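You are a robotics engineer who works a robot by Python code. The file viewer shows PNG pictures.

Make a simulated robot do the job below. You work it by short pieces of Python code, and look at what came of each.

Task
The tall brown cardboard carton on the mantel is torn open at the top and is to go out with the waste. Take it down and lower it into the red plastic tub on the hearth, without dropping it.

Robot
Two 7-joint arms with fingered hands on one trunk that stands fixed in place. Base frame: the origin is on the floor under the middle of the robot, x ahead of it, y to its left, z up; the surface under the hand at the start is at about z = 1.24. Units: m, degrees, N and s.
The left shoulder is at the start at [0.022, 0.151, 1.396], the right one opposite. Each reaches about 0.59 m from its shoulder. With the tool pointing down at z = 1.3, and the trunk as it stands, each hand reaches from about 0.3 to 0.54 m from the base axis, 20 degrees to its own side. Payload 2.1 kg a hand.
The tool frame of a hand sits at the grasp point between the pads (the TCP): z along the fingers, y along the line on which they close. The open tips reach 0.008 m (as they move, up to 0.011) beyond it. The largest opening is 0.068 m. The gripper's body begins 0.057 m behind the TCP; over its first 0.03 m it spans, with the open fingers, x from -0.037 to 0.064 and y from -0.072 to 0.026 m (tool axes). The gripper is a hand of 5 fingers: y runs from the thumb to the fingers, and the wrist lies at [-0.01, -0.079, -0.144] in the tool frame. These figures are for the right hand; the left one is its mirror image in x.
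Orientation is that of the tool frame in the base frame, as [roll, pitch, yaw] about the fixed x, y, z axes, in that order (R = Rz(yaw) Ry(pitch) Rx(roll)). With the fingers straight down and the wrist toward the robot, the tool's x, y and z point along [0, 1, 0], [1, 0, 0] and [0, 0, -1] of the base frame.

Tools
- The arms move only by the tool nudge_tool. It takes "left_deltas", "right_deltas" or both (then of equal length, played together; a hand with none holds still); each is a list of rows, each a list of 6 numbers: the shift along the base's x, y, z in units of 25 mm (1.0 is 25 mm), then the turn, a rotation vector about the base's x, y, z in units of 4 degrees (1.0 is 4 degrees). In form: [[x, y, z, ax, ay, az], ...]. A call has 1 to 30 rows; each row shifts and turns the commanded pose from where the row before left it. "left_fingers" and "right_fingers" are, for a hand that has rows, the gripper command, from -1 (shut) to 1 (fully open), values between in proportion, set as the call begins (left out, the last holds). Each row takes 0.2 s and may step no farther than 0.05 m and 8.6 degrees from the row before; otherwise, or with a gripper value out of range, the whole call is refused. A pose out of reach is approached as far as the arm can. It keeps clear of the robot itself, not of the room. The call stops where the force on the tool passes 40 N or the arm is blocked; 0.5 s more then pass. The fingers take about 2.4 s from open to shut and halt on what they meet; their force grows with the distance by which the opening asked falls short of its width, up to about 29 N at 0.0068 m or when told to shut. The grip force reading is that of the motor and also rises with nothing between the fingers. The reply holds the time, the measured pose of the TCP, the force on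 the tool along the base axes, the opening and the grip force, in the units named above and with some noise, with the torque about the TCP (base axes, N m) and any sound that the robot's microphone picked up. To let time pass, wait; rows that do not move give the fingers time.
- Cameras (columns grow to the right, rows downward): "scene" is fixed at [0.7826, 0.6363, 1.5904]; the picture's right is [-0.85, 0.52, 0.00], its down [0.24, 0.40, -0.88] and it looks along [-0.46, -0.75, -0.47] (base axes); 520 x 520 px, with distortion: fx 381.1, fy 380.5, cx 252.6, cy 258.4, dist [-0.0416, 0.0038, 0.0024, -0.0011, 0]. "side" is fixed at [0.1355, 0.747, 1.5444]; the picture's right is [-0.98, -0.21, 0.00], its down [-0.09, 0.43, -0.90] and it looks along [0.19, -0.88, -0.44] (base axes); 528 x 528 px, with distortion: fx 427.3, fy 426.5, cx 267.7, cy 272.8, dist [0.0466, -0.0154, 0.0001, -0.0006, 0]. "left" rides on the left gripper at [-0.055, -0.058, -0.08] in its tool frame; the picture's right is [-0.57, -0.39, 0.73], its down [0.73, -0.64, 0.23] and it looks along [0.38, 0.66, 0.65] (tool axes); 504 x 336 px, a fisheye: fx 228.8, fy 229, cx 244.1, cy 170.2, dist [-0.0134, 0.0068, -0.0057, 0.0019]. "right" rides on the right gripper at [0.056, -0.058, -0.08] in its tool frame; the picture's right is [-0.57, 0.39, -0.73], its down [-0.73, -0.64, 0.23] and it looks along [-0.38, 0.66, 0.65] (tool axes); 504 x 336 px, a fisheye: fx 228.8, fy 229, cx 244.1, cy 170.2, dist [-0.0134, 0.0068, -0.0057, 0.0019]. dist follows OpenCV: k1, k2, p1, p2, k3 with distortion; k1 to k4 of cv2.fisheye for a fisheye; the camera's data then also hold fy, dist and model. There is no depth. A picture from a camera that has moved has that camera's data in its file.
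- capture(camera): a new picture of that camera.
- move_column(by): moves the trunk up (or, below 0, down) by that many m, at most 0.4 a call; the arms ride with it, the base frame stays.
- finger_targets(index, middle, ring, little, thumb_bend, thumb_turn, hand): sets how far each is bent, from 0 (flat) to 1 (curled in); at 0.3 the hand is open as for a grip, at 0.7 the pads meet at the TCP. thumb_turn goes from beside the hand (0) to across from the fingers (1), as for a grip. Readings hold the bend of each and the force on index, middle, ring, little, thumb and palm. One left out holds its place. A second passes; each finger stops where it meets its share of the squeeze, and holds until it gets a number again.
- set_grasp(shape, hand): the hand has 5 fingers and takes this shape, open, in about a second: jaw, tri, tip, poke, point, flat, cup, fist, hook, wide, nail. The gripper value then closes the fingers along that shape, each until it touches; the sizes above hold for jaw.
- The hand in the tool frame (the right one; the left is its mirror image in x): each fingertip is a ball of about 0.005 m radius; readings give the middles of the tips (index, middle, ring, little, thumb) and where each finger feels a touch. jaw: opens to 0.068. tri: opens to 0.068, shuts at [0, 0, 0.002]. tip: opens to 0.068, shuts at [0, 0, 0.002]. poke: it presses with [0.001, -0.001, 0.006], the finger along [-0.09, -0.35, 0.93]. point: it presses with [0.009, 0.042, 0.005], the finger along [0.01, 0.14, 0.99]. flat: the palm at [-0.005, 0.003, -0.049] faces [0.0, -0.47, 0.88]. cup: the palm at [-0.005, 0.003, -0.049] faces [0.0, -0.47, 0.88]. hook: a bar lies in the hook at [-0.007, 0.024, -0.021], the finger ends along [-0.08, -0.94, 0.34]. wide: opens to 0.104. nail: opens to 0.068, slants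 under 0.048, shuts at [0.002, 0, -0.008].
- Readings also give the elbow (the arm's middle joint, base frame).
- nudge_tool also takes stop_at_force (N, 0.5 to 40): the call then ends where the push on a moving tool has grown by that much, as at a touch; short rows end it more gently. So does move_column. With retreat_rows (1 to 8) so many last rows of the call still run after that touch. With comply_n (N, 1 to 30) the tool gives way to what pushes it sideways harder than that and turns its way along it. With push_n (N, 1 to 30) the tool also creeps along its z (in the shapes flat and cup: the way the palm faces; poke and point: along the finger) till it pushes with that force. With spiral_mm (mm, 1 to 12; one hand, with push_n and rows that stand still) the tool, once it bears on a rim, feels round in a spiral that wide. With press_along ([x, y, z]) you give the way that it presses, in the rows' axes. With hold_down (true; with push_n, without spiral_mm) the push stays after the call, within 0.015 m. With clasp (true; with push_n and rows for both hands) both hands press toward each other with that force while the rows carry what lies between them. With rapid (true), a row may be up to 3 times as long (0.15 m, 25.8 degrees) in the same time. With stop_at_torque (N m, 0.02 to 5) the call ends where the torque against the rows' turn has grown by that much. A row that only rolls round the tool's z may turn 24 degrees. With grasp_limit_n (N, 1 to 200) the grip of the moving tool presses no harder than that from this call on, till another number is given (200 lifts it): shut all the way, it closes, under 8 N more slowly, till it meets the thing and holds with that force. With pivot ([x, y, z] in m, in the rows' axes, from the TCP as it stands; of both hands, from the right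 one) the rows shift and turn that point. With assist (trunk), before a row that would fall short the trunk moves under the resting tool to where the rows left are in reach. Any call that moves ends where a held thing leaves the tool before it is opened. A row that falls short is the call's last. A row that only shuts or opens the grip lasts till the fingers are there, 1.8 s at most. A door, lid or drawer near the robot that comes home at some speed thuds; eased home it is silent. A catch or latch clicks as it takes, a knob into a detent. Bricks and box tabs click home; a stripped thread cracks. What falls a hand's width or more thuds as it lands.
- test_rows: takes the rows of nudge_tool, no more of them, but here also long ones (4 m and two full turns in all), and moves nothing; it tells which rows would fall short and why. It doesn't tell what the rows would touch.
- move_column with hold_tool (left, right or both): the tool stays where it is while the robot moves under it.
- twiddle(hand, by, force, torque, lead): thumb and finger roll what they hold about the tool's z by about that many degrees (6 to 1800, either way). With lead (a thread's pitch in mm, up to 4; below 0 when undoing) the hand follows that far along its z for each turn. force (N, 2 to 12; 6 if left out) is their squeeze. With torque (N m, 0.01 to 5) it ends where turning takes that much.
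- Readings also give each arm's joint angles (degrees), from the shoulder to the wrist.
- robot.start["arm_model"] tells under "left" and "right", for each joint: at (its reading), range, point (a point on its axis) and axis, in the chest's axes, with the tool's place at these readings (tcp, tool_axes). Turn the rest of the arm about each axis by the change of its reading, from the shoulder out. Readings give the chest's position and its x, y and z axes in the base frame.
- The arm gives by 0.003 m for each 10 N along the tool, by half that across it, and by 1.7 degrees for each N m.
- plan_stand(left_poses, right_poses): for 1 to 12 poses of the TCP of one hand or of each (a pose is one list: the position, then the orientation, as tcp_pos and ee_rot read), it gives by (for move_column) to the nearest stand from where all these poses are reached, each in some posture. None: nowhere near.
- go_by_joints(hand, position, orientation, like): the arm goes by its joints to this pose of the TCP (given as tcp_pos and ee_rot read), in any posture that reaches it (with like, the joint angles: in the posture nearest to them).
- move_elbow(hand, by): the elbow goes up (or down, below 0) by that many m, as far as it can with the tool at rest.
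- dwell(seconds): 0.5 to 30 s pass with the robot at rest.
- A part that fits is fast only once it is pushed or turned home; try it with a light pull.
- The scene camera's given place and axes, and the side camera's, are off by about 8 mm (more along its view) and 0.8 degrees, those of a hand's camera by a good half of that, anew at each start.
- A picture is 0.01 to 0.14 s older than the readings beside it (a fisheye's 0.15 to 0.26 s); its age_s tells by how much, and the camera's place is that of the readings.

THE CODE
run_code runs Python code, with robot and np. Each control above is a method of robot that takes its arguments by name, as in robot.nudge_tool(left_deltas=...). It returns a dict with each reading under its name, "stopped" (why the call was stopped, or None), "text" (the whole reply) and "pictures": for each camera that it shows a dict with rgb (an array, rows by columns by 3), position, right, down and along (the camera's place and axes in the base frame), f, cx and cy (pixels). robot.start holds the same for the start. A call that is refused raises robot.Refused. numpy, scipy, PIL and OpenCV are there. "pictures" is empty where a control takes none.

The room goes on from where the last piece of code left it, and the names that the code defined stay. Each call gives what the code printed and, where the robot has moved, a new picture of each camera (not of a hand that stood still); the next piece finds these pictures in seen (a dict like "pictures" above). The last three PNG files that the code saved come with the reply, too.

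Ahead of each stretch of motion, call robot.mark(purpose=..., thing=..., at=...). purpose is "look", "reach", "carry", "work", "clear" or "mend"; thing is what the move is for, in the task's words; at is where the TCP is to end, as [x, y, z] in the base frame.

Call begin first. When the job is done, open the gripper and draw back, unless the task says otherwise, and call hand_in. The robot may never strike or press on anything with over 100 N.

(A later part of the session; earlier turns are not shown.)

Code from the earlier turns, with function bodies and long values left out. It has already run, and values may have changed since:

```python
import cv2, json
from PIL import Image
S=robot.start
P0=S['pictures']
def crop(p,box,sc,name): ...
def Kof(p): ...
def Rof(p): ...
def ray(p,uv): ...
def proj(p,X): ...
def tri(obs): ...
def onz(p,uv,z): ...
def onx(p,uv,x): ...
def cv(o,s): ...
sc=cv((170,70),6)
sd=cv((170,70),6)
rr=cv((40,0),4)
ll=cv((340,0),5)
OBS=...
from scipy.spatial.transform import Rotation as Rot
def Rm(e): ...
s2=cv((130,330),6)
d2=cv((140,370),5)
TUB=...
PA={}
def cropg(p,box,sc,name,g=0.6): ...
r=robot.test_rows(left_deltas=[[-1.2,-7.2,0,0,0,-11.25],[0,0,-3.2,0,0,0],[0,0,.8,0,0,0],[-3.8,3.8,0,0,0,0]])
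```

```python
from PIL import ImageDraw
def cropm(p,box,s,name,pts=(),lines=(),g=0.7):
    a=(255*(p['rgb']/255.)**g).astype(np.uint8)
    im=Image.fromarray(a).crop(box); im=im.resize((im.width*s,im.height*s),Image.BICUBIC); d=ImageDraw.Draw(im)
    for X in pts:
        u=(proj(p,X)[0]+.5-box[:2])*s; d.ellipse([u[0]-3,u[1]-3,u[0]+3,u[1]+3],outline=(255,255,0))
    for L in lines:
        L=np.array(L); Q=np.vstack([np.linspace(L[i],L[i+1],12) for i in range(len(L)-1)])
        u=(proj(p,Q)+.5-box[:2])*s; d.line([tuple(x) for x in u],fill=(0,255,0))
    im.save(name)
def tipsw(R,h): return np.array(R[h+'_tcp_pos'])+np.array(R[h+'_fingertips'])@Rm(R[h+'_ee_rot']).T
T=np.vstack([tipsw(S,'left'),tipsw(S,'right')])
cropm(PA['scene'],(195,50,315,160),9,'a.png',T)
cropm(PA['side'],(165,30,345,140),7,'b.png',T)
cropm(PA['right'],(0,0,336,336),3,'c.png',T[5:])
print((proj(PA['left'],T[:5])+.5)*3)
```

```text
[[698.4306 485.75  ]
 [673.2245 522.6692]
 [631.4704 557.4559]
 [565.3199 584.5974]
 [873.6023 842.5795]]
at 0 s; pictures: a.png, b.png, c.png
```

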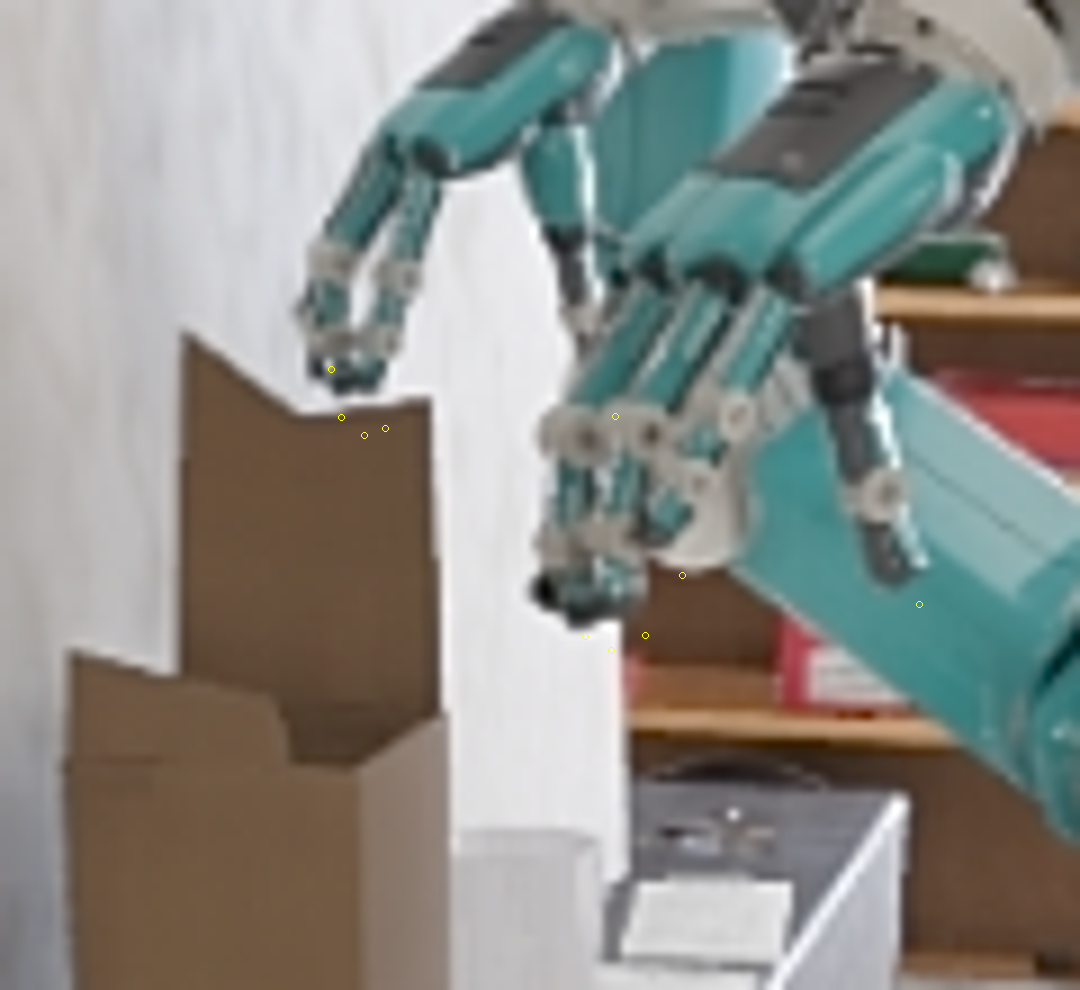

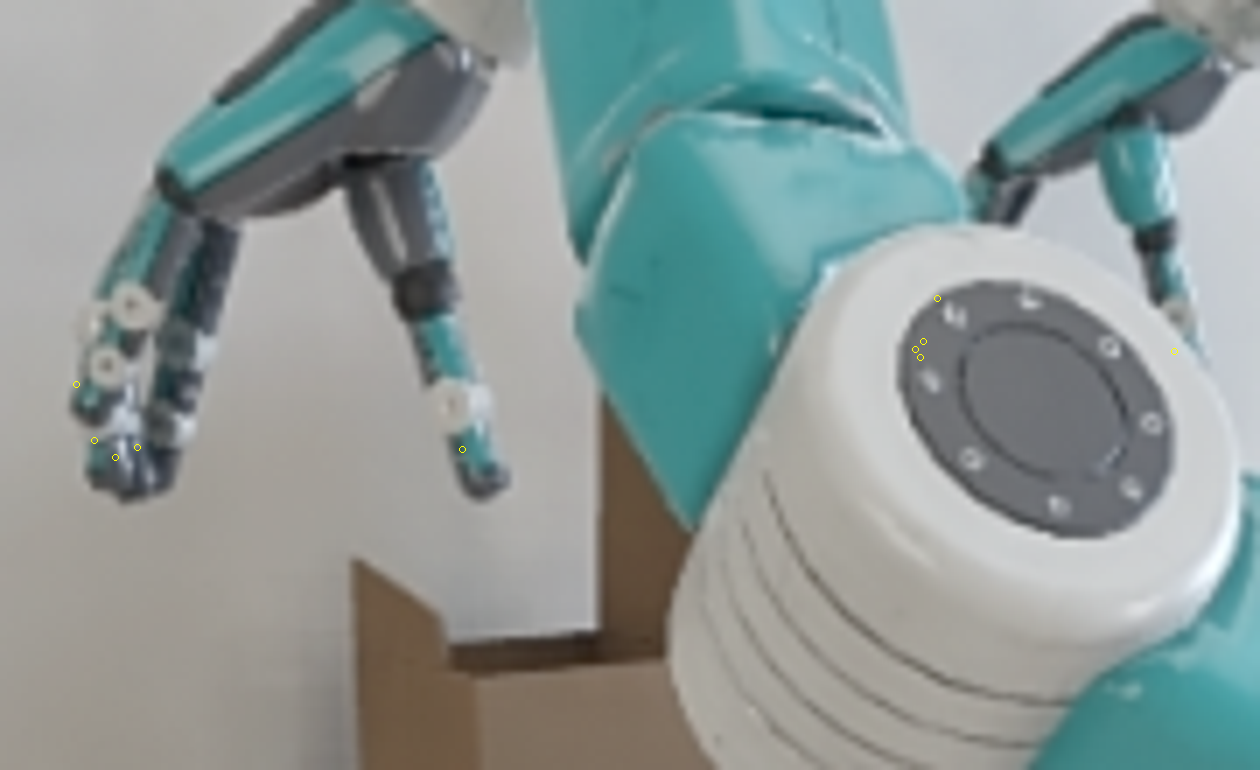

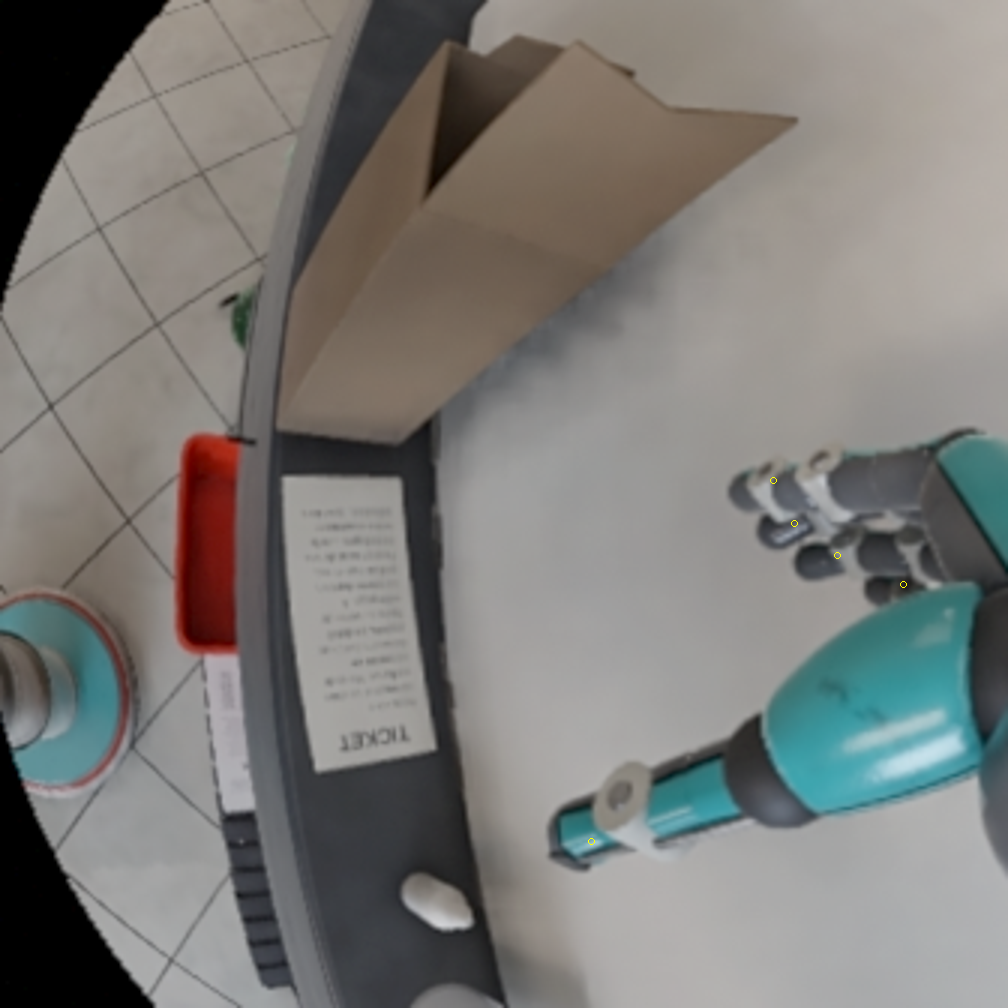

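```python
from scipy.optimize import least_squares
s9=cv((195,50),9); d7=cv((165,30),7); x3=cv((0,0),3); x2=cv((0,0),2)
KN=[]
for i,u in enumerate([(552,592),(580,605),(620,596),(660,525),(892,563),(368,378),(345,380)]): KN.append(('scene',T[i],s9(*u),0.8))
for i,u in enumerate([(155,473),(131,482),(108,467),(92,402),(483,477)]): KN.append(('side',T[i],d7(*u),0.8))
for i,u in enumerate([(749,490),(776,531),(813,563),(880,590),(580,838)]): KN.append(('right',T[5+i],x3(*u),2.5))
for i,u in enumerate([(690,495),(660,540),(620,573),(545,603),(882,892)]): KN.append(('left',T[i],x3(*u),2.5))
F={k:v for k,v in OBS.items() if k!='Lthumb'}
F.update({'tub'+k:v for k,v in TUB.items()})
F.update({'mTop':dict(scene=x2(322,673),side=x2(27,551),left=x3(723,514)),
'mBot':dict(scene=x2(338,818),side=x2(72,705)),
'chim':dict(scene=x2(255,583),side=x2(123,484),left=x3(820,375)),
'nailB':dict(scene=x2(491,466),side=x2(532,491),left=x3(1444,490),right=x3(256,442)),
'nailT':dict(scene=x2(505,466),side=x2(543,495),left=x3(1449,523),right=x3(228,438)),
'tickFL':dict(right=x3(283,477),side=sd(650,880)),
'tickBR':dict(right=x3(437,750),side=sd(828,768)),
'tickFR':dict(right=x3(315,771),side=sd(940,806),scene=sc(508,707))})
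names=list(F); cams=['scene','side','left','right']
def adj(p,q):
    p=dict(p); R=Rof(p); p['position']=p['position']+R@q[:3]; R=R@Rot.from_rotvec(q[3:]).as_matrix()
    p['right'],p['down'],p['along']=R.T; return p
def res(v):
    C={c:adj(PA[c],v[6*i:6*i+6]) for i,c in enumerate(cams)}; X=v[24:].reshape(-1,3); r=[]
    for i,c in enumerate(cams):
        k=1 if i<2 else .55
        r+=list(v[6*i:6*i+3]/(np.array([.005,.005,.008])*k))+list(v[6*i+3:6*i+6]/(np.radians(.55)*k))
    for c,Xk,u,s in KN: r+=list((proj(C[c],Xk)[0]-u)/s)
    for j,nm in enumerate(names):
        s=1.5 if nm.startswith('tub') and 'paper' not in nm else .7
        for c,u in F[nm].items(): r+=list((proj(C[c],X[j])[0]-u)/s)
    return np.array(r)
v0=np.r_[np.zeros(24),np.concatenate([tri([(PA[c],u) for c,u in F[nm].items()])[0] for nm in names])]
sol=least_squares(res,v0,loss='soft_l1',x_scale=0.01)
Q={c:sol.x[6*i:6*i+6] for i,c in enumerate(cams)}
for c in cams: print(c,Q[c][:3]*1000,np.degrees(Q[c][3:]))
print(np.sqrt(np.mean(res(sol.x)**2)))
X=dict(zip(names,sol.x[24:].reshape(-1,3)))
C={c:adj(PA[c],Q[c]) for c in cams}
e=X['mTop']-X['nailB']; ang=np.arctan2(e[1],e[0]); print('mantel dir',np.degrees(ang))
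far=onz(C['scene'],s9(903,797),X['mTop'][2]); e=X['mTop']-far; print(far,np.degrees(np.arctan2(e[1],e[0])))
ang=np.arctan2(e[1],e[0])
tv=np.array([np.cos(ang),np.sin(ang),0]); nv=np.array([np.sin(ang),-np.cos(ang),0]); B=np.array([nv,tv,[0,0,1]])
for nm in names: print(nm,X[nm],'ntz',B@X[nm])
print('nail2',B@onz(C['scene'],x2(560,393),X['nailT'][2]))
```

```text
scene [ 1.9822  1.3946 -8.4783] [-0.8272  0.367  -0.3756]
side [-3.5493 -3.6608  1.6208] [ 0.1661 -0.0502  0.0926]
left [ 1.2328 -2.1447  9.1023] [0.0304 0.1371 0.0107]
right [ 3.1947 -1.692  -5.929 ] [0.1968 0.1662 0.0387]
0.4878962268212509
mantel dir 44.84990817765899
[-0.3563 -0.8165  1.2386] 45.21429108472787
FLt [ 0.3858 -0.0731  1.4403] ntz [0.3253 0.2199 1.4403]
FLb [ 0.3854 -0.0699  1.2429] ntz [0.3228 0.2219 1.2429]
FRt [ 0.3298 -0.13    1.4407] ntz [0.3256 0.14   1.4407]
FRb [ 0.3263 -0.1302  1.2432] ntz [0.3233 0.1375 1.2432]
LflapBack [ 0.4344 -0.1217  1.4644] ntz [0.394  0.2196 1.4644]
LflapFront [ 0.3992 -0.0872  1.4546] ntz [0.3448 0.2194 1.4546]
RflapBack [ 0.3743 -0.1768  1.5291] ntz [0.3902 0.1382 1.5291]
RflapNotch [ 0.3533 -0.1562  1.5094] ntz [0.3608 0.1381 1.5094]
RflapFront [ 0.3307 -0.1328  1.5143] ntz [0.3282 0.1387 1.5143]
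BLb [ 0.4356 -0.123   1.241 ] ntz [0.3958 0.2196 1.241 ]
BRt [ 0.3786 -0.1822  1.4396] ntz [0.3971 0.1374 1.4396]
cuptop [ 0.4837 -0.0591  1.2817] ntz [0.3849 0.2988 1.2817]
tubBR [ 0.4037 -0.2898  0.5664] ntz [0.4907 0.0787 0.5664]
tubFR [ 0.2538 -0.1587  0.5529] ntz [0.2919 0.0662 0.5529]
tubFL [0.4671 0.051  0.5415] ntz [0.2956 0.3652 0.5415]
tubBL [ 0.6148 -0.0884  0.5514] ntz [0.4986 0.3704 0.5514]
tubbotBR [ 0.3943 -0.2708  0.4182] ntz [0.4706 0.0856 0.4182]
tubbotFL [0.4701 0.034  0.4094] ntz [0.3097 0.3553 0.4094]
tubwad [0.5964 0.003  0.4481] ntz [0.4212 0.4223 0.4481]
tubpaperFR [ 0.108  -0.3701  0.4063] ntz [ 0.3374 -0.1866  0.4063]
tubpaperBR [ 0.2581 -0.5108  0.4083] ntz [ 0.543  -0.1807  0.4083]
mTop [0.6733 0.2208 1.2386] ntz [0.3223 0.631  1.2386]
mBot [0.6756 0.218  1.0856] ntz [0.3259 0.6306 1.0856]
chim [0.6821 0.0881 1.2428] ntz [0.4221 0.543  1.2428]
nailB [ 0.3322 -0.1185  1.1842] ntz [0.3192 0.1499 1.1842]
nailT [ 0.3188 -0.1062  1.1861] ntz [0.301  0.1492 1.1861]
tickFL [ 0.3117 -0.1516  1.2421] ntz [0.3281 0.112  1.2421]
tickBR [ 0.2664 -0.3095  1.2431] ntz [ 0.4071 -0.032   1.2431]
tickFR [ 0.2142 -0.2633  1.2438] ntz [ 0.3375 -0.0359  1.2438]
nail2 [ 0.2794 -0.1458  1.1861]
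at 0 s; pictures: none, as the robot has not moved
```

```python
AM=S['arm_model']
def fk(h,q,cp=None,ca=None):
    m=AM[h]; cp=np.array(S['chest position'] if cp is None else cp); A=np.array(S['chest axes'] if ca is None else ca).T
    R=np.eye(3); p=np.zeros(3); pts=[]
    for i in range(7):
        a=np.array(m['axis'][i]); a/=np.linalg.norm(a); o=np.array(m['point'][i]); pts.append(R@o+p)
        Ri=Rot.from_rotvec(a*np.radians(q[i]-m['at'][i])).as_matrix()
        p=p+R@(o-Ri@o); R=R@Ri
    pts.append(R@np.array(m['tcp'])+p)
    return np.array(pts)@A.T+cp, A@R@np.array(m['tool_axes']).T
for h in ('left','right'):
    p,R=fk(h,AM[h]['at']); print(h,p@B.T,p[-1],R)
def ik(h,pos,R,q0,dz=0,elb=None):
    cp=np.array(S['chest position'])+[0,0,dz]; rg=np.array(AM[h]['range'])
    def f(q):
        p,Rq=fk(h,q,cp)
        return np.r_[(p[-1]-pos)*1000,np.degrees(Rot.from_matrix(Rq@R.T).as_rotvec())*3,(q-q0)*0.02]
    s=least_squares(f,np.clip(q0,rg[:,0]+.1,rg[:,1]-.1),bounds=(rg[:,0],rg[:,1]))
    return s.x,np.linalg.norm(s.fun[:6]),fk(h,s.x,cp)[0]
def W(n,t,z): return B.T@np.array([n,t,z])
Rg=np.array([tv,nv,[0,0,-1]]).T
eul=lambda R:Rot.from_matrix(R).as_euler('xyz',degrees=True)
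print(eul(Rg))
q=np.array(AM['left']['at'])
for nm,p,dz in [('pre',W(.325,.169,1.48),0),('grasp',W(.325,.169,1.415),0),('lift',W(.325,.169,1.435),0),('back',W(.19,.22,1.435),0),('low',W(.19,.22,.835),-.6),('over',W(.355,.2,.77),-.6),('place',W(.355,.2,.585),-.6)]:
    q,e,pp=ik('left',p,Rg,q,dz); print(nm,p,q.round(0),round(e,2),'elbow',B@pp[3],'wrist',B@pp[5])
print(robot.plan_stand(left_poses=[list(W(.355,.2,.585))+list(eul(Rg)),list(W(.355,.2,.77))+list(eul(Rg)),list(W(.19,.22,.8))+list(eul(Rg))])['text'])
```

```text
left [[-0.0477  0.0813  1.3958]
 [-0.0894  0.1233  1.3958]
 [-0.061   0.1767  1.421 ]
 [ 0.0185  0.2867  1.4958]
 [ 0.0654  0.2961  1.546 ]
 [ 0.1537  0.264   1.6458]
 [ 0.1773  0.2873  1.602 ]
 [ 0.2172  0.313   1.5022]] [0.3746 0.0692 1.5022] [[-0.0004  1.      0.0022]
 [ 1.      0.0004 -0.0001]
 [-0.0001  0.0022 -1.    ]]
right [[ 0.0815 -0.0489  1.3958]
 [ 0.1231 -0.0908  1.3958]
 [ 0.1782 -0.1195  1.4169]
 [ 0.3056 -0.1727  1.4874]
 [ 0.316  -0.1424  1.5488]
 [ 0.2937 -0.0592  1.6554]
 [ 0.3173 -0.0358  1.6116]
 [ 0.3433  0.0037  1.5117]] [ 0.2463 -0.2392  1.5117] [[-0.0007  1.      0.0021]
 [ 1.      0.0007 -0.002 ]
 [-0.002   0.0021 -1.    ]]
[180.       0.      45.2143]
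pre [ 0.3497 -0.109   1.48  ] [115. -13. -49.  43.  71. -95.  14.] 0.03 elbow [0.0896 0.2027 1.4959] wrist [0.2457 0.1789 1.6238]
grasp [ 0.3497 -0.109   1.415 ] [ 99.  -6. -54.  68.  67. -92.  24.] 0.01 elbow [0.0902 0.2409 1.4436] wrist [0.2457 0.1789 1.5588]
lift [ 0.3497 -0.109   1.435 ] [104.  -8. -53.  62.  69. -93.  22.] 0.0 elbow [0.0908 0.2325 1.4587] wrist [0.2457 0.1789 1.5788]
back [0.2898 0.0223 1.435 ] [  94.   23.  -41.  107.   84. -108.   34.] 0.01 elbow [0.0089 0.3176 1.4264] wrist [0.1107 0.2299 1.5789]
low [0.2898 0.0223 0.835 ] [  94.   23.  -41.  107.   84. -108.   34.] 0.0 elbow [0.0089 0.3176 0.8263] wrist [0.1107 0.2299 0.9788]
over [ 0.3929 -0.1081  0.77  ] [ 95.  -7. -58.  57.  65. -82.  15.] 0.03 elbow [0.0955 0.2388 0.8243] wrist [0.2757 0.2099 0.9138]
place [ 0.3929 -0.1081  0.585 ] [ 68.  -1. -72.  65.  50. -61.  19.] 0.01 elbow [0.076  0.246  0.7186] wrist [0.2757 0.2099 0.7288]
by: -0.6
at 0 s; pictures: scene, side
```

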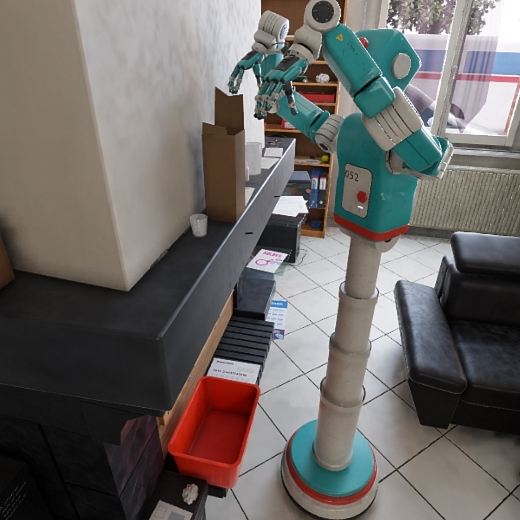

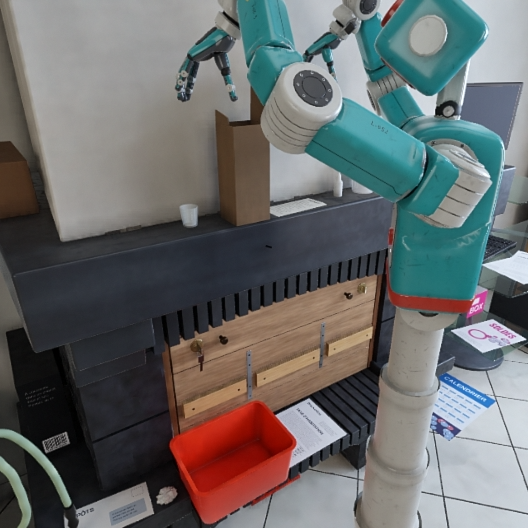

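```python
def zaxis(p,uv):
    o,d=ray(p,uv); s=-(o[:2]@d[:2])/(d[:2]@d[:2]); return o+s*d
for u in [(666,905),(686,778),(702,683),(718,580),(740,468)]: print(zaxis(C['scene'],x2(*u)))
for u in [(797,908),(819,752),(852,622)]: print(zaxis(C['side'],x2(*u)))
print('ear',tri([(C['scene'],x2(803,131)),(C['side'],x2(857,72))]))
print('button',tri([(C['scene'],x2(724,393)),(C['side'],x2(780,470))]))
print('chest corner',tri([(C['scene'],x2(752,480)),(C['side'],x2(790,612))]))
print('big cup',B@tri([(C['scene'],x2(507,345)),(C['side'],x2(725,380))])[0])
# right arm candidates
for q in ([0,10,0,20,0,0,0],[0,10,0,90,0,0,0],[0,10,0,90,90,0,0],[0,10,0,90,90,-60,0],[20,15,0,120,90,-100,0],[20,15,-20,120,90,-100,0],[20,15,20,120,90,-100,0],[100,0,0,100,90,-100,0]):
    p,R=fk('right',q); print(q,'elb',B@p[3],'wr',B@p[5],'tcp',B@p[7],p[7],eul(R))
```

```text
[-0.0036  0.0045  0.1853]
[-0.0001  0.0001  0.5446]
[ 0.0007 -0.0008  0.7634]
[ 0.0023 -0.0028  0.9642]
[-0.0004  0.0005  1.1514]
[ 0.0013 -0.0002  0.7497]
[ 0.0062 -0.0011  0.9697]
[-0.0023  0.0004  1.1268]
ear (array([0.0723, 0.0707, 1.5776]), [1.0, 1.0])
button (array([0.0824, 0.0249, 1.2827]), [0.1, 0.1])
chest corner (array([0.0626, 0.0751, 1.1759]), [3.1, 3.1])
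big cup [ 0.3775 -0.1907  1.2459]
[0, 10, 0, 20, 0, 0, 0] elb [ 0.1664 -0.1014  1.1804] wr [ 0.2213 -0.0954  0.9849] tcp [ 0.2569 -0.0857  0.8246] [ 0.122  -0.2418  0.8246] [-162.4333   10.0023   90.0975]
[0, 10, 0, 90, 0, 0, 0] elb [ 0.1664 -0.1014  1.1804] wr [0.3123 0.0373 1.1535] tcp [0.4236 0.1557 1.1272] [ 0.4103 -0.1879  1.1272] [127.5668  10.0035  90.0981]
[0, 10, 0, 90, 90, 0, 0] elb [ 0.1664 -0.1014  1.1804] wr [0.3124 0.0373 1.1535] tcp [0.4104 0.1694 1.1576] [ 0.4106 -0.1689  1.1576] [130.2225 -79.9805  86.8255]
[0, 10, 0, 90, 90, -60, 0] elb [ 0.1664 -0.1014  1.1804] wr [0.3124 0.0373 1.1535] tcp [0.2486 0.188  1.1361] [ 0.3089 -0.0417  1.1361] [-169.7978  -79.9811   86.8461]
[20, 15, 0, 120, 90, -100, 0] elb [ 0.2298 -0.0647  1.2053] wr [0.3227 0.0563 1.3394] tcp [0.2001 0.1408 1.2693] [ 0.2412 -0.041   1.2693] [155.1708 -38.488  163.3584]
[20, 15, -20, 120, 90, -100, 0] elb [ 0.2234 -0.0592  1.2026] wr [0.2691 0.1021 1.3173] tcp [0.129  0.1335 1.2369] [0.1856 0.0038 1.2369] [164.6907 -42.3873 175.4196]
[20, 15, 20, 120, 90, -100, 0] elb [ 0.2341 -0.0722  1.2069] wr [ 0.3592 -0.0065  1.3528] tcp [0.2696 0.121  1.2997] [ 0.2766 -0.1041  1.2997] [145.2308 -36.2024 151.1511]
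[100, 0, 0, 100, 90, -100, 0] elb [0.2731 0.058  1.4566] wr [0.2425 0.0276 1.6551] tcp [0.1381 0.1438 1.6036] [0.1993 0.0048 1.6036] [136.9987  19.4442 179.9985]
at 0 s; pictures: none, as the robot has not moved
```

```python
from scipy.optimize import minimize
def spheres(h,q,cp=None,ca=None):
    p,R=fk(h,q,cp,ca); m=1 if h=='right' else -1; out=[]
    for a in (.4,.7): out.append((p[1]+(p[3]-p[1])*a,.042))
    out.append((p[3],.055))
    for a in (.35,.7): out.append((p[3]+(p[5]-p[3])*a,.042))
    out.append((p[5],.045)); out.append((p[6],.03))
    for v,r in [([-.01,-.01,-.07],.035),([-.01,.025,-.045],.03),([.004,.04,0],.012),([-.028,.04,-.01],.012),([0,-.039,0],.012),([.056,-.058,-.08],.02)]:
        out.append((p[7]+R@(np.array(v)*[m,1,1]),r))
    return np.array([o[0] for o in out]),np.array([o[1] for o in out])
head=np.array([.072,0,1.578]); q0=np.array(AM['right']['at']); rg=np.array(AM['right']['range'])
def cons(q,lim=.265):
    c,r=spheres('right',q)
    dch=np.linalg.norm(np.maximum(np.abs(c-[.01,0,1.31])-[.075,.09,.14],0),axis=1)
    return np.r_[lim-(c@nv+r),np.linalg.norm(c-head,axis=1)-r-.13,(dch-r-.03)[2:],(np.linalg.norm(c-[.023,-.14,1.396],axis=1)-r-.09)[5:]]*100
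for qi in (q0,[110,105,-70,100,100,-100,37],[150,10,-20,60,100,-100,37],[160,70,-100,90,100,-100,37]):
    s=minimize(lambda q:np.sum(((q-q0)*[1,1,1,1,.6,.6,.4])**2)/1000,qi,constraints=dict(type='ineq',fun=cons),bounds=rg+[6,-6],method='SLSQP')
    p,R=fk('right',s.x); print(s.success,round(s.fun,2),s.x.round(0),'elb',B@p[3],'wr',B@p[5],'tcp',B@p[7],p[7],eul(R))
```

```text
True 2.76 [ 164.   26.  -68.   82.   81. -109.   70.] elb [ 0.21   -0.1073  1.5972] wr [ 0.0864 -0.0303  1.7388] tcp [0.1876 0.0896 1.6892] [ 0.1963 -0.0686  1.6892] [138.0951 -15.351   86.283 ]
True 5.13 [ 139.  119.  -43.  110.  153. -109.   18.] elb [ 0.21   -0.2849  1.3397] wr [ 0.22   -0.3142  1.5404] tcp [ 0.2114 -0.1639  1.4739] [ 0.0346 -0.2652  1.4739] [145.0901 -17.1738 126.6471]
True 2.76 [ 164.   26.  -68.   82.   81. -109.   70.] elb [ 0.21   -0.1073  1.5972] wr [ 0.0864 -0.0303  1.7388] tcp [0.1876 0.0896 1.6892] [ 0.1963 -0.0686  1.6892] [138.0971 -15.351   86.2805]
True 2.76 [ 164.   26.  -68.   82.   81. -109.   70.] elb [ 0.21   -0.1073  1.5972] wr [ 0.0865 -0.0303  1.7388] tcp [0.1876 0.0896 1.6892] [ 0.1963 -0.0686  1.6892] [138.0995 -15.3522  86.2824]
at 0 s; pictures: none, as the robot has not moved
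```

```python
s=minimize(lambda q:np.sum(((q-q0)*[1,1,1,1,.8,.6,.4])**2)/1000,[139,119,-43,110,153,-109,18],constraints=dict(type='ineq',fun=lambda q:cons(q,.255)),bounds=rg+[8,-8],method='SLSQP')
qs=s.x; ps,Rs=fk('right',qs); print(qs.round(1),ps[7],eul(Rs))
for a in np.linspace(0,1,11):
    q=q0+(qs-q0)*a; c,r=spheres('right',q); p,R=fk('right',q)
    print(round(a,1),'nmax',round((c@nv+r).max(),3),'tmax',round((c@tv+r).max(),3),'zmin',round((c[:,2]-r).min(),3),'elb',B@p[3],'tcp',B@p[7])
o,d=ray(C['scene'],x2(560,393)); print('nail2 if n=.30',B@(o+d*(.30-o@nv)/(d@nv)))
print('bigcup top',B@tri([(C['scene'],x2(507,288)),(C['scene'],x2(507,288))])[0] if False else '')
o,d=ray(C['scene'],x2(507,288)); print('cup top',B@(o+d*(-.19-o@tv)/(d@tv)))
print('desk paper',B@tri([(C['scene'],x2(550,545)),(C['side'],x2(967,704))])[0], tri([(C['scene'],x2(550,545)),(C['side'],x2(967,704))])[1])
print('armchair',onz(C['scene'],x2(842,850),0),onz(C['scene'],x2(795,565),.55))
```

```text
[ 139.1  122.2  -37.9  109.   152.6 -107.    24.1] [ 0.0193 -0.2653  1.4826] [138.0502 -21.0488 123.2036]
0.0 nmax 0.403 tmax 0.047 zmin 1.39 elb [ 0.3056 -0.1727  1.4874] tcp [0.3433 0.0037 1.5117]
0.1 nmax 0.396 tmax 0.029 zmin 1.385 elb [ 0.3031 -0.1905  1.4736] tcp [ 0.3361 -0.0156  1.5119]
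0.2 nmax 0.387 tmax 0.01 zmin 1.379 elb [ 0.2986 -0.2074  1.4589] tcp [ 0.3275 -0.0354  1.512 ]
0.3 nmax 0.377 tmax -0.009 zmin 1.373 elb [ 0.2922 -0.2231  1.4436] tcp [ 0.3174 -0.0554  1.5115]
0.4 nmax 0.365 tmax -0.029 zmin 1.367 elb [ 0.2839 -0.2374  1.4277] tcp [ 0.3057 -0.0755  1.5103]
0.5 nmax 0.351 tmax -0.049 zmin 1.356 elb [ 0.2738 -0.2502  1.4115] tcp [ 0.2923 -0.0953  1.5081]
0.6 nmax 0.336 tmax -0.069 zmin 1.34 elb [ 0.262  -0.2613  1.3951] tcp [ 0.2772 -0.1144  1.505 ]
0.7 nmax 0.319 tmax -0.088 zmin 1.324 elb [ 0.2486 -0.2706  1.3787] tcp [ 0.2605 -0.1323  1.5008]
0.8 nmax 0.299 tmax -0.106 zmin 1.308 elb [ 0.2336 -0.278   1.3625] tcp [ 0.242  -0.1487  1.4956]
0.9 nmax 0.278 tmax -0.121 zmin 1.292 elb [ 0.2174 -0.2833  1.3468] tcp [ 0.222  -0.1629  1.4894]
1.0 nmax 0.255 tmax -0.127 zmin 1.277 elb [ 0.2    -0.2866  1.3316] tcp [ 0.2006 -0.1747  1.4826]
nail2 if n=.30 [ 0.3    -0.2812  1.1384]
bigcup top 
cup top [ 0.3782 -0.19    1.3378]
desk paper [ 0.4485 -1.1829  0.2811] [0.5, 0.5]
armchair [-0.5762  0.0402  0.    ] [-0.7392 -0.3757  0.55  ]
at 0 s; pictures: none, as the robot has not moved
```

```python
def show(r,hs=('left',)):
    print('t',r['time_s'],'stopped',r['stopped'],'chest',r.get('chest position'),r.get('chest axes',[0])[0])
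    for h in hs:
        print(h,'tcp',r[h+'_tcp_pos'],'ntz',B@r[h+'_tcp_pos'],'rot',r[h+'_ee_rot'],'F',r[h+'_force'],'T',r[h+'_torque'],'w',r[h+'_width'],'g',r[h+'_grip_force'])
        print('   q',r[h+'_joint angles'],'elbow ntz',B@r[h+'_elbow'],'ff',r[h+'_finger forces'])
tgt=ps[7]+[.003,0,0]
robot.mark(purpose='clear',thing='mantel (free right arm drawn back from over it)',at=[float(x) for x in tgt])
r=robot.go_by_joints(hand='right',position=[float(x) for x in tgt],orientation=[float(x) for x in eul(Rs)],like=[float(x) for x in qs])
show(r,('left','right'))
```

```text
Traceback (most recent call last):
  File "code11", line 9, in <module>
    r=robot.go_by_joints(hand='right',position=[float(x) for x in tgt],orientation=[float(x) for x in eul(Rs)],like=[float(x) for x in qs])
Refused: it found no way there; nothing moved
at 0 s; pictures: scene, side
```

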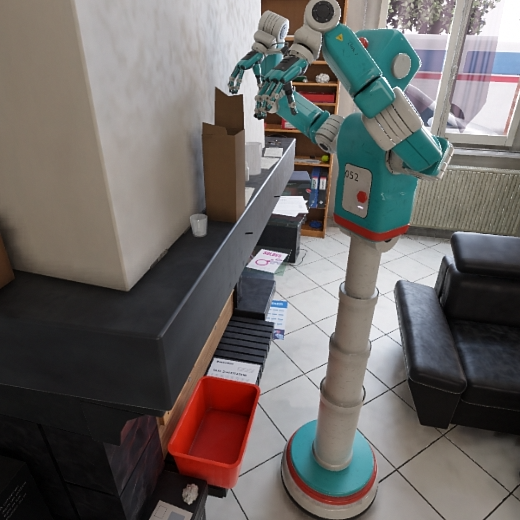

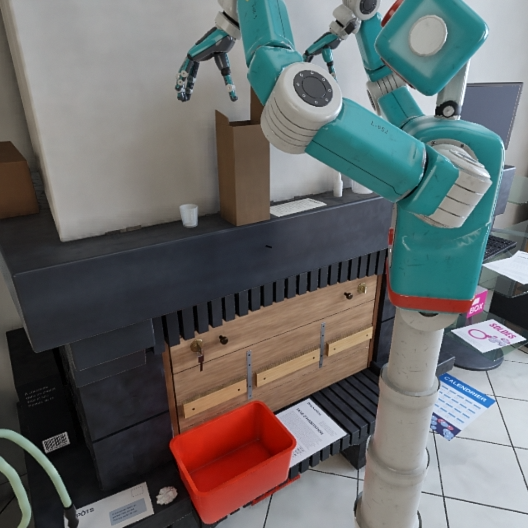

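```python
def delta(p0,R0,p1,R1): return [float(x) for x in np.r_[(np.array(p1)-p0)/.025,np.degrees(Rot.from_matrix(R1@R0.T).as_rotvec())/4]]
def jrows(h,qa,qb,N):
    rows=[]; p,R=fk(h,qa)
    for a in np.linspace(0,1,N+1)[1:]:
        p1,R1=fk(h,np.array(qa)+(np.array(qb)-qa)*a); rows.append(delta(p[7],R,p1[7],R1)); p,R=p1,R1
    return rows
for qb in (qs,[164,26,-68,82,81,-109,70],[139,118,-45,100,140,-95,24],[120,112,-60,95,120,-95,30]):
    p,R=fk('right',qb); c,rr_=spheres('right',qb)
    print(np.round(qb),'nmax',(c@nv+rr_).max().round(3),B@p[3],B@p[7])
    print(robot.plan_stand(right_poses=[[float(x) for x in np.r_[p[7],eul(R)]]])['text'])
    print(robot.test_rows(right_deltas=jrows('right',q0,qb,10))['text'])
```

```text
[ 139.  122.  -38.  109.  153. -107.   24.] nmax 0.255 [ 0.2    -0.2866  1.3316] [ 0.2006 -0.1747  1.4826]
by: 0.0
every row is in reach
right fingertips at the last pose, as now bent (base frame): [[0.049, -0.253, 1.506], [0.056, -0.261, 1.502], [0.06, -0.271, 1.5], [0.059, -0.286, 1.504], [-0.007, -0.273, 1.458]]
[ 164   26  -68   82   81 -109   70] nmax 0.266 [ 0.211  -0.1087  1.5966] [0.1896 0.0866 1.6907]
by: 0.1
every row is in reach
right fingertips at the last pose, as now bent (base frame): [[0.227, -0.077, 1.715], [0.228, -0.088, 1.711], [0.225, -0.099, 1.711], [0.215, -0.11, 1.715], [0.17, -0.063, 1.665]]
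[139 118 -45 100 140 -95  24] nmax 0.32 [ 0.2146 -0.2837  1.3428] [ 0.2625 -0.1764  1.53  ]
by: 0.0
every row is in reach
right fingertips at the last pose, as now bent (base frame): [[0.09, -0.308, 1.558], [0.096, -0.315, 1.553], [0.1, -0.325, 1.549], [0.096, -0.341, 1.548], [0.038, -0.307, 1.502]]
[120 112 -60  95 120 -95  30] nmax 0.443 [ 0.2292 -0.2825  1.3767] [ 0.3763 -0.1321  1.462 ]
by: 0.0
every row is in reach
right fingertips at the last pose, as now bent (base frame): [[0.213, -0.366, 1.468], [0.213, -0.374, 1.46], [0.211, -0.383, 1.454], [0.204, -0.397, 1.455], [0.14, -0.346, 1.456]]
at 0 s; pictures: scene, side
```

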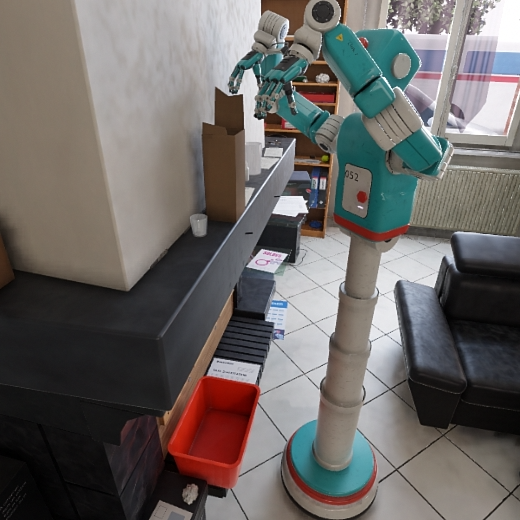

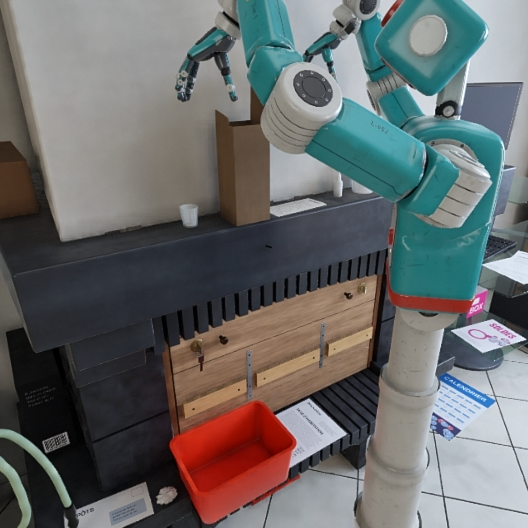

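```python
def swivel(h,pos,R,qg,dz=0,steps=np.arange(0,91,10)):
    cp=np.array(S['chest position'])+[0,0,dz]; rg=np.array(AM[h]['range']); qg,_,p=ik(h,pos,R,np.array(qg,float),dz)
    ax=p[5]-p[1]; ax/=np.linalg.norm(ax); out=[]
    for sg in (1,-1):
        q=qg.copy()
        for a in steps:
            el=p[1]+Rot.from_rotvec(ax*np.radians(sg*a)).apply(p[3]-p[1])
            def f(q):
                pp,Rq=fk(h,q,cp); return np.r_[(pp[-1]-pos)*1000,np.degrees(Rot.from_matrix(Rq@R.T).as_rotvec())*3,(pp[3]-el)*300]
            q=least_squares(f,q).x
            if (q<rg[:,0]-1).any() or (q>rg[:,1]+1).any(): break
            out.append((sg*a,q.round(0),B@el))
    return sorted(out,key=lambda o:o[0])
for a in (.25,.5,.75,1):
    q=q0+(qs-q0)*a; p,R=fk('right',q); o=swivel('right',p[7],R,q)
    print(a)
    for x in o: print('  ',*x)
```

```text
0.25
   0 [ 139.   79.  -64.  101.  113. -113.   34.] [ 0.2956 -0.2154  1.4513]
   0 [ 139.   79.  -64.  101.  113. -113.   34.] [ 0.2956 -0.2154  1.4513]
0.5
   -60 [ 66. 136. -25. 104. 159. -81.  -7.] [ 0.1474 -0.2933  1.4782]
   -50 [ 71. 129. -22. 104. 152. -84.   0.] [ 0.1675 -0.2958  1.4619]
   -40 [ 75. 121. -19. 104. 146. -89.   7.] [ 0.1889 -0.2943  1.4471]
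   -30 [ 80. 114. -17. 104. 140. -93.  14.] [ 0.2109 -0.2888  1.4344]
   -20 [ 87. 107. -17. 104. 135. -99.  20.] [ 0.2328 -0.2793  1.4239]
   -10 [  97.  100.  -20.  104.  130. -105.   25.] [ 0.254  -0.2664  1.4162]
   0 [ 139.   93.  -56.  104.  126. -111.   31.] [ 0.2738 -0.2502  1.4115]
   0 [ 139.   93.  -56.  104.  126. -111.   31.] [ 0.2738 -0.2502  1.4115]
0.75
   -50 [ 92. 138. -38. 106. 163. -89.  -9.] [ 0.1248 -0.31    1.4131]
   -40 [ 98. 132. -36. 106. 157. -92.  -1.] [ 0.1469 -0.3094  1.3983]
   -30 [105. 126. -35. 106. 152. -95.   7.] [ 0.1703 -0.3054  1.3863]
   -20 [114. 120. -36. 106. 147. -99.  14.] [ 0.1943 -0.2981  1.3775]
   -10 [ 124.  113.  -39.  106.  143. -104.   21.] [ 0.2182 -0.2877  1.3722]
   0 [ 139.  108.  -47.  106.  139. -109.   27.] [ 0.2413 -0.2746  1.3706]
   0 [ 139.  108.  -47.  106.  139. -109.   27.] [ 0.2413 -0.2746  1.3706]
   10 [ 163.  103.  -63.  106.  136. -115.   34.] [ 0.2628 -0.2591  1.3726]
1
   -30 [117. 141. -40. 109. 164. -98.   0.] [ 0.1221 -0.3042  1.3426]
   -20 [ 124.  135.  -38.  109.  160. -100.    8.] [ 0.1479 -0.3006  1.3348]
   -10 [ 131.  128.  -37.  109.  156. -103.   16.] [ 0.1741 -0.2947  1.3311]
   0 [ 139.  122.  -38.  109.  153. -107.   24.] [ 0.2    -0.2866  1.3316]
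   0 [ 139.  122.  -38.  109.  153. -107.   24.] [ 0.2    -0.2866  1.3316]
   10 [ 149.  116.  -41.  109.  150. -111.   32.] [ 0.2248 -0.2765  1.3363]
   20 [ 163.  110.  -47.  109.  147. -115.   40.] [ 0.2477 -0.2648  1.3449]
at 0 s; pictures: none, as the robot has not moved
```

```python
ss=lambda a:(lambda b:b*b*(3-2*b))(np.clip(a,0,1))
def rows_from(poses): return [delta(poses[i][0],poses[i][1],poses[i+1][0],poses[i+1][1]) for i in range(len(poses)-1)]
def slerp(R0,R1,a): return Rot.from_rotvec(Rot.from_matrix(R1@R0.T).as_rotvec()*a).as_matrix()@R0
N=14
qs2=qs.copy(); qs2[1]=125; qs2[5]=-109
RP=[(lambda pr:(pr[0][7],pr[1]))(fk('right',q0+(qs2-q0)*ss(a))) for a in np.linspace(0,1,N+1)]
pL=np.array(S['left_tcp_pos']); RL=Rm([180,0,90]); a0=B@pL; pre=np.array([.324,.169,1.468])
LP=[(W(a0[0]+(pre[0]-a0[0])*ss(a/.9),a0[1]+(pre[1]-a0[1])*ss(a/.85),a0[2]+(pre[2]-a0[2])*ss((a-.6)/.4)),slerp(RL,Rg,ss(a/.8))) for a in np.linspace(0,1,N+1)]
lr,rrw=rows_from(LP),rows_from(RP)
t=robot.test_rows(left_deltas=lr,right_deltas=rrw); print(t['text'])
if t['text'].startswith('every row'):
    robot.mark(purpose='reach',thing='tall brown cardboard carton',at=[float(x) for x in W(*pre)])
    r=robot.nudge_tool(left_deltas=lr,right_deltas=rrw,left_fingers=0.15)
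    show(r,('left','right')); print(r['left_fingertips'])
```

```text
every row is in reach
left fingertips at the last pose, as now bent (base frame): [[0.37, -0.137, 1.466], [0.379, -0.13, 1.465], [0.387, -0.122, 1.468], [0.392, -0.113, 1.48], [0.319, -0.08, 1.467]]
right fingertips at the last pose, as now bent (base frame): [[0.045, -0.258, 1.496], [0.052, -0.266, 1.492], [0.056, -0.277, 1.49], [0.054, -0.292, 1.493], [-0.013, -0.275, 1.449]]
t 4.2 stopped None chest [0.0049, -0.0037, 1.3955] [0.9999, 0.0, -0.0116]
left tcp [0.3465, -0.1067, 1.4674] ntz [0.3211 0.1684 1.4674] rot [-179.8, -0.2, 45.3] F [-0.1, 0.2, 0.2] T [0.02, -0.03, 0.0] w 0.0379 g 0.0
   q [123.6, -3.7, -78.7, 53.8, 100.6, -80.5, 19.5] elbow ntz [0.0646 0.2212 1.5208] ff [0.0, 0.0, 0.1, 0.0, 0.0, 0.0]
right tcp [0.0164, -0.269, 1.4732] ntz [ 0.2011 -0.1794  1.4732] rot [139.1, -22.8, 120.8] F [0.0, 0.6, 0.4] T [-0.01, 0.02, 0.01] w 0.0678 g 0.0
   q [146.1, 120.3, -39.0, 110.0, 150.7, -111.3, 30.8] elbow ntz [ 0.2129 -0.2807  1.3277] ff [0.0, 0.0, 0.1, 0.1, 0.0, 0.0]
[[-0.0042, 0.0242, 0.0034], [0.0078, 0.0241, 0.0027], [0.018, 0.0255, -0.0002], [0.0293, 0.0254, -0.0075], [0.0002, -0.0246, 0.002]]
at 4 s; pictures: scene, right, left, side
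```

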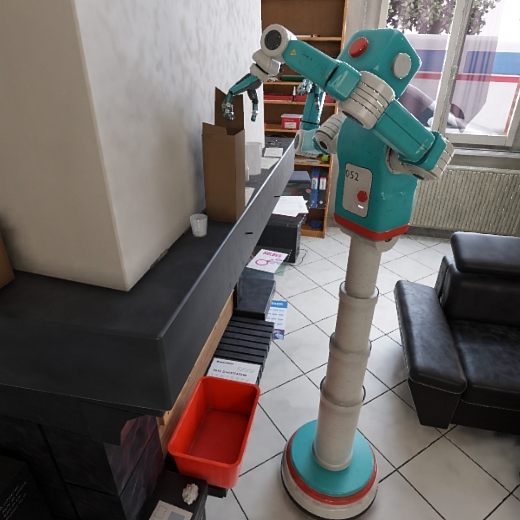

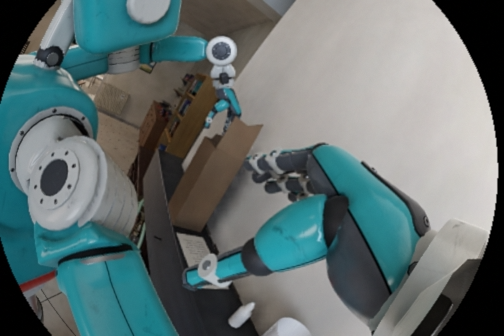

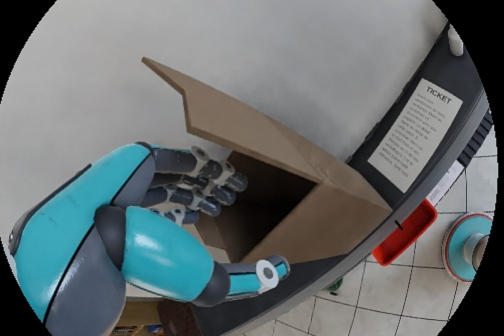

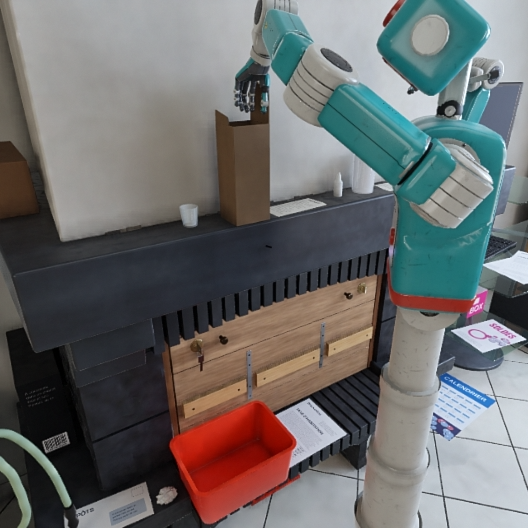

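```python
def boxl(n0,n1,t0,t1,z0,z1):
    c=[(n0,t0),(n0,t1),(n1,t1),(n1,t0),(n0,t0)]
    return [[W(*a,z0) for a in c],[W(*a,z1) for a in c]]+[[W(*a,z0),W(*a,z1)] for a in c[:4]]
L=boxl(.324,.396,.138,.220,1.242,1.44)
P1={c:adj(seen[c],Q[c]) for c in seen}; r1=r; raw1=dict(seen)
Tl=tipsw(r,'left')
cropm(P1['left'],(110,30,430,320),3,'a.png',Tl,L,g=.5)
cropm(P1['side'],(195,50,305,160),9,'b.png',Tl,L)
cropm(P1['scene'],(185,55,295,165),9,'c.png',Tl,L)
```

```text
at 4 s; pictures: a.png, b.png, c.png
```

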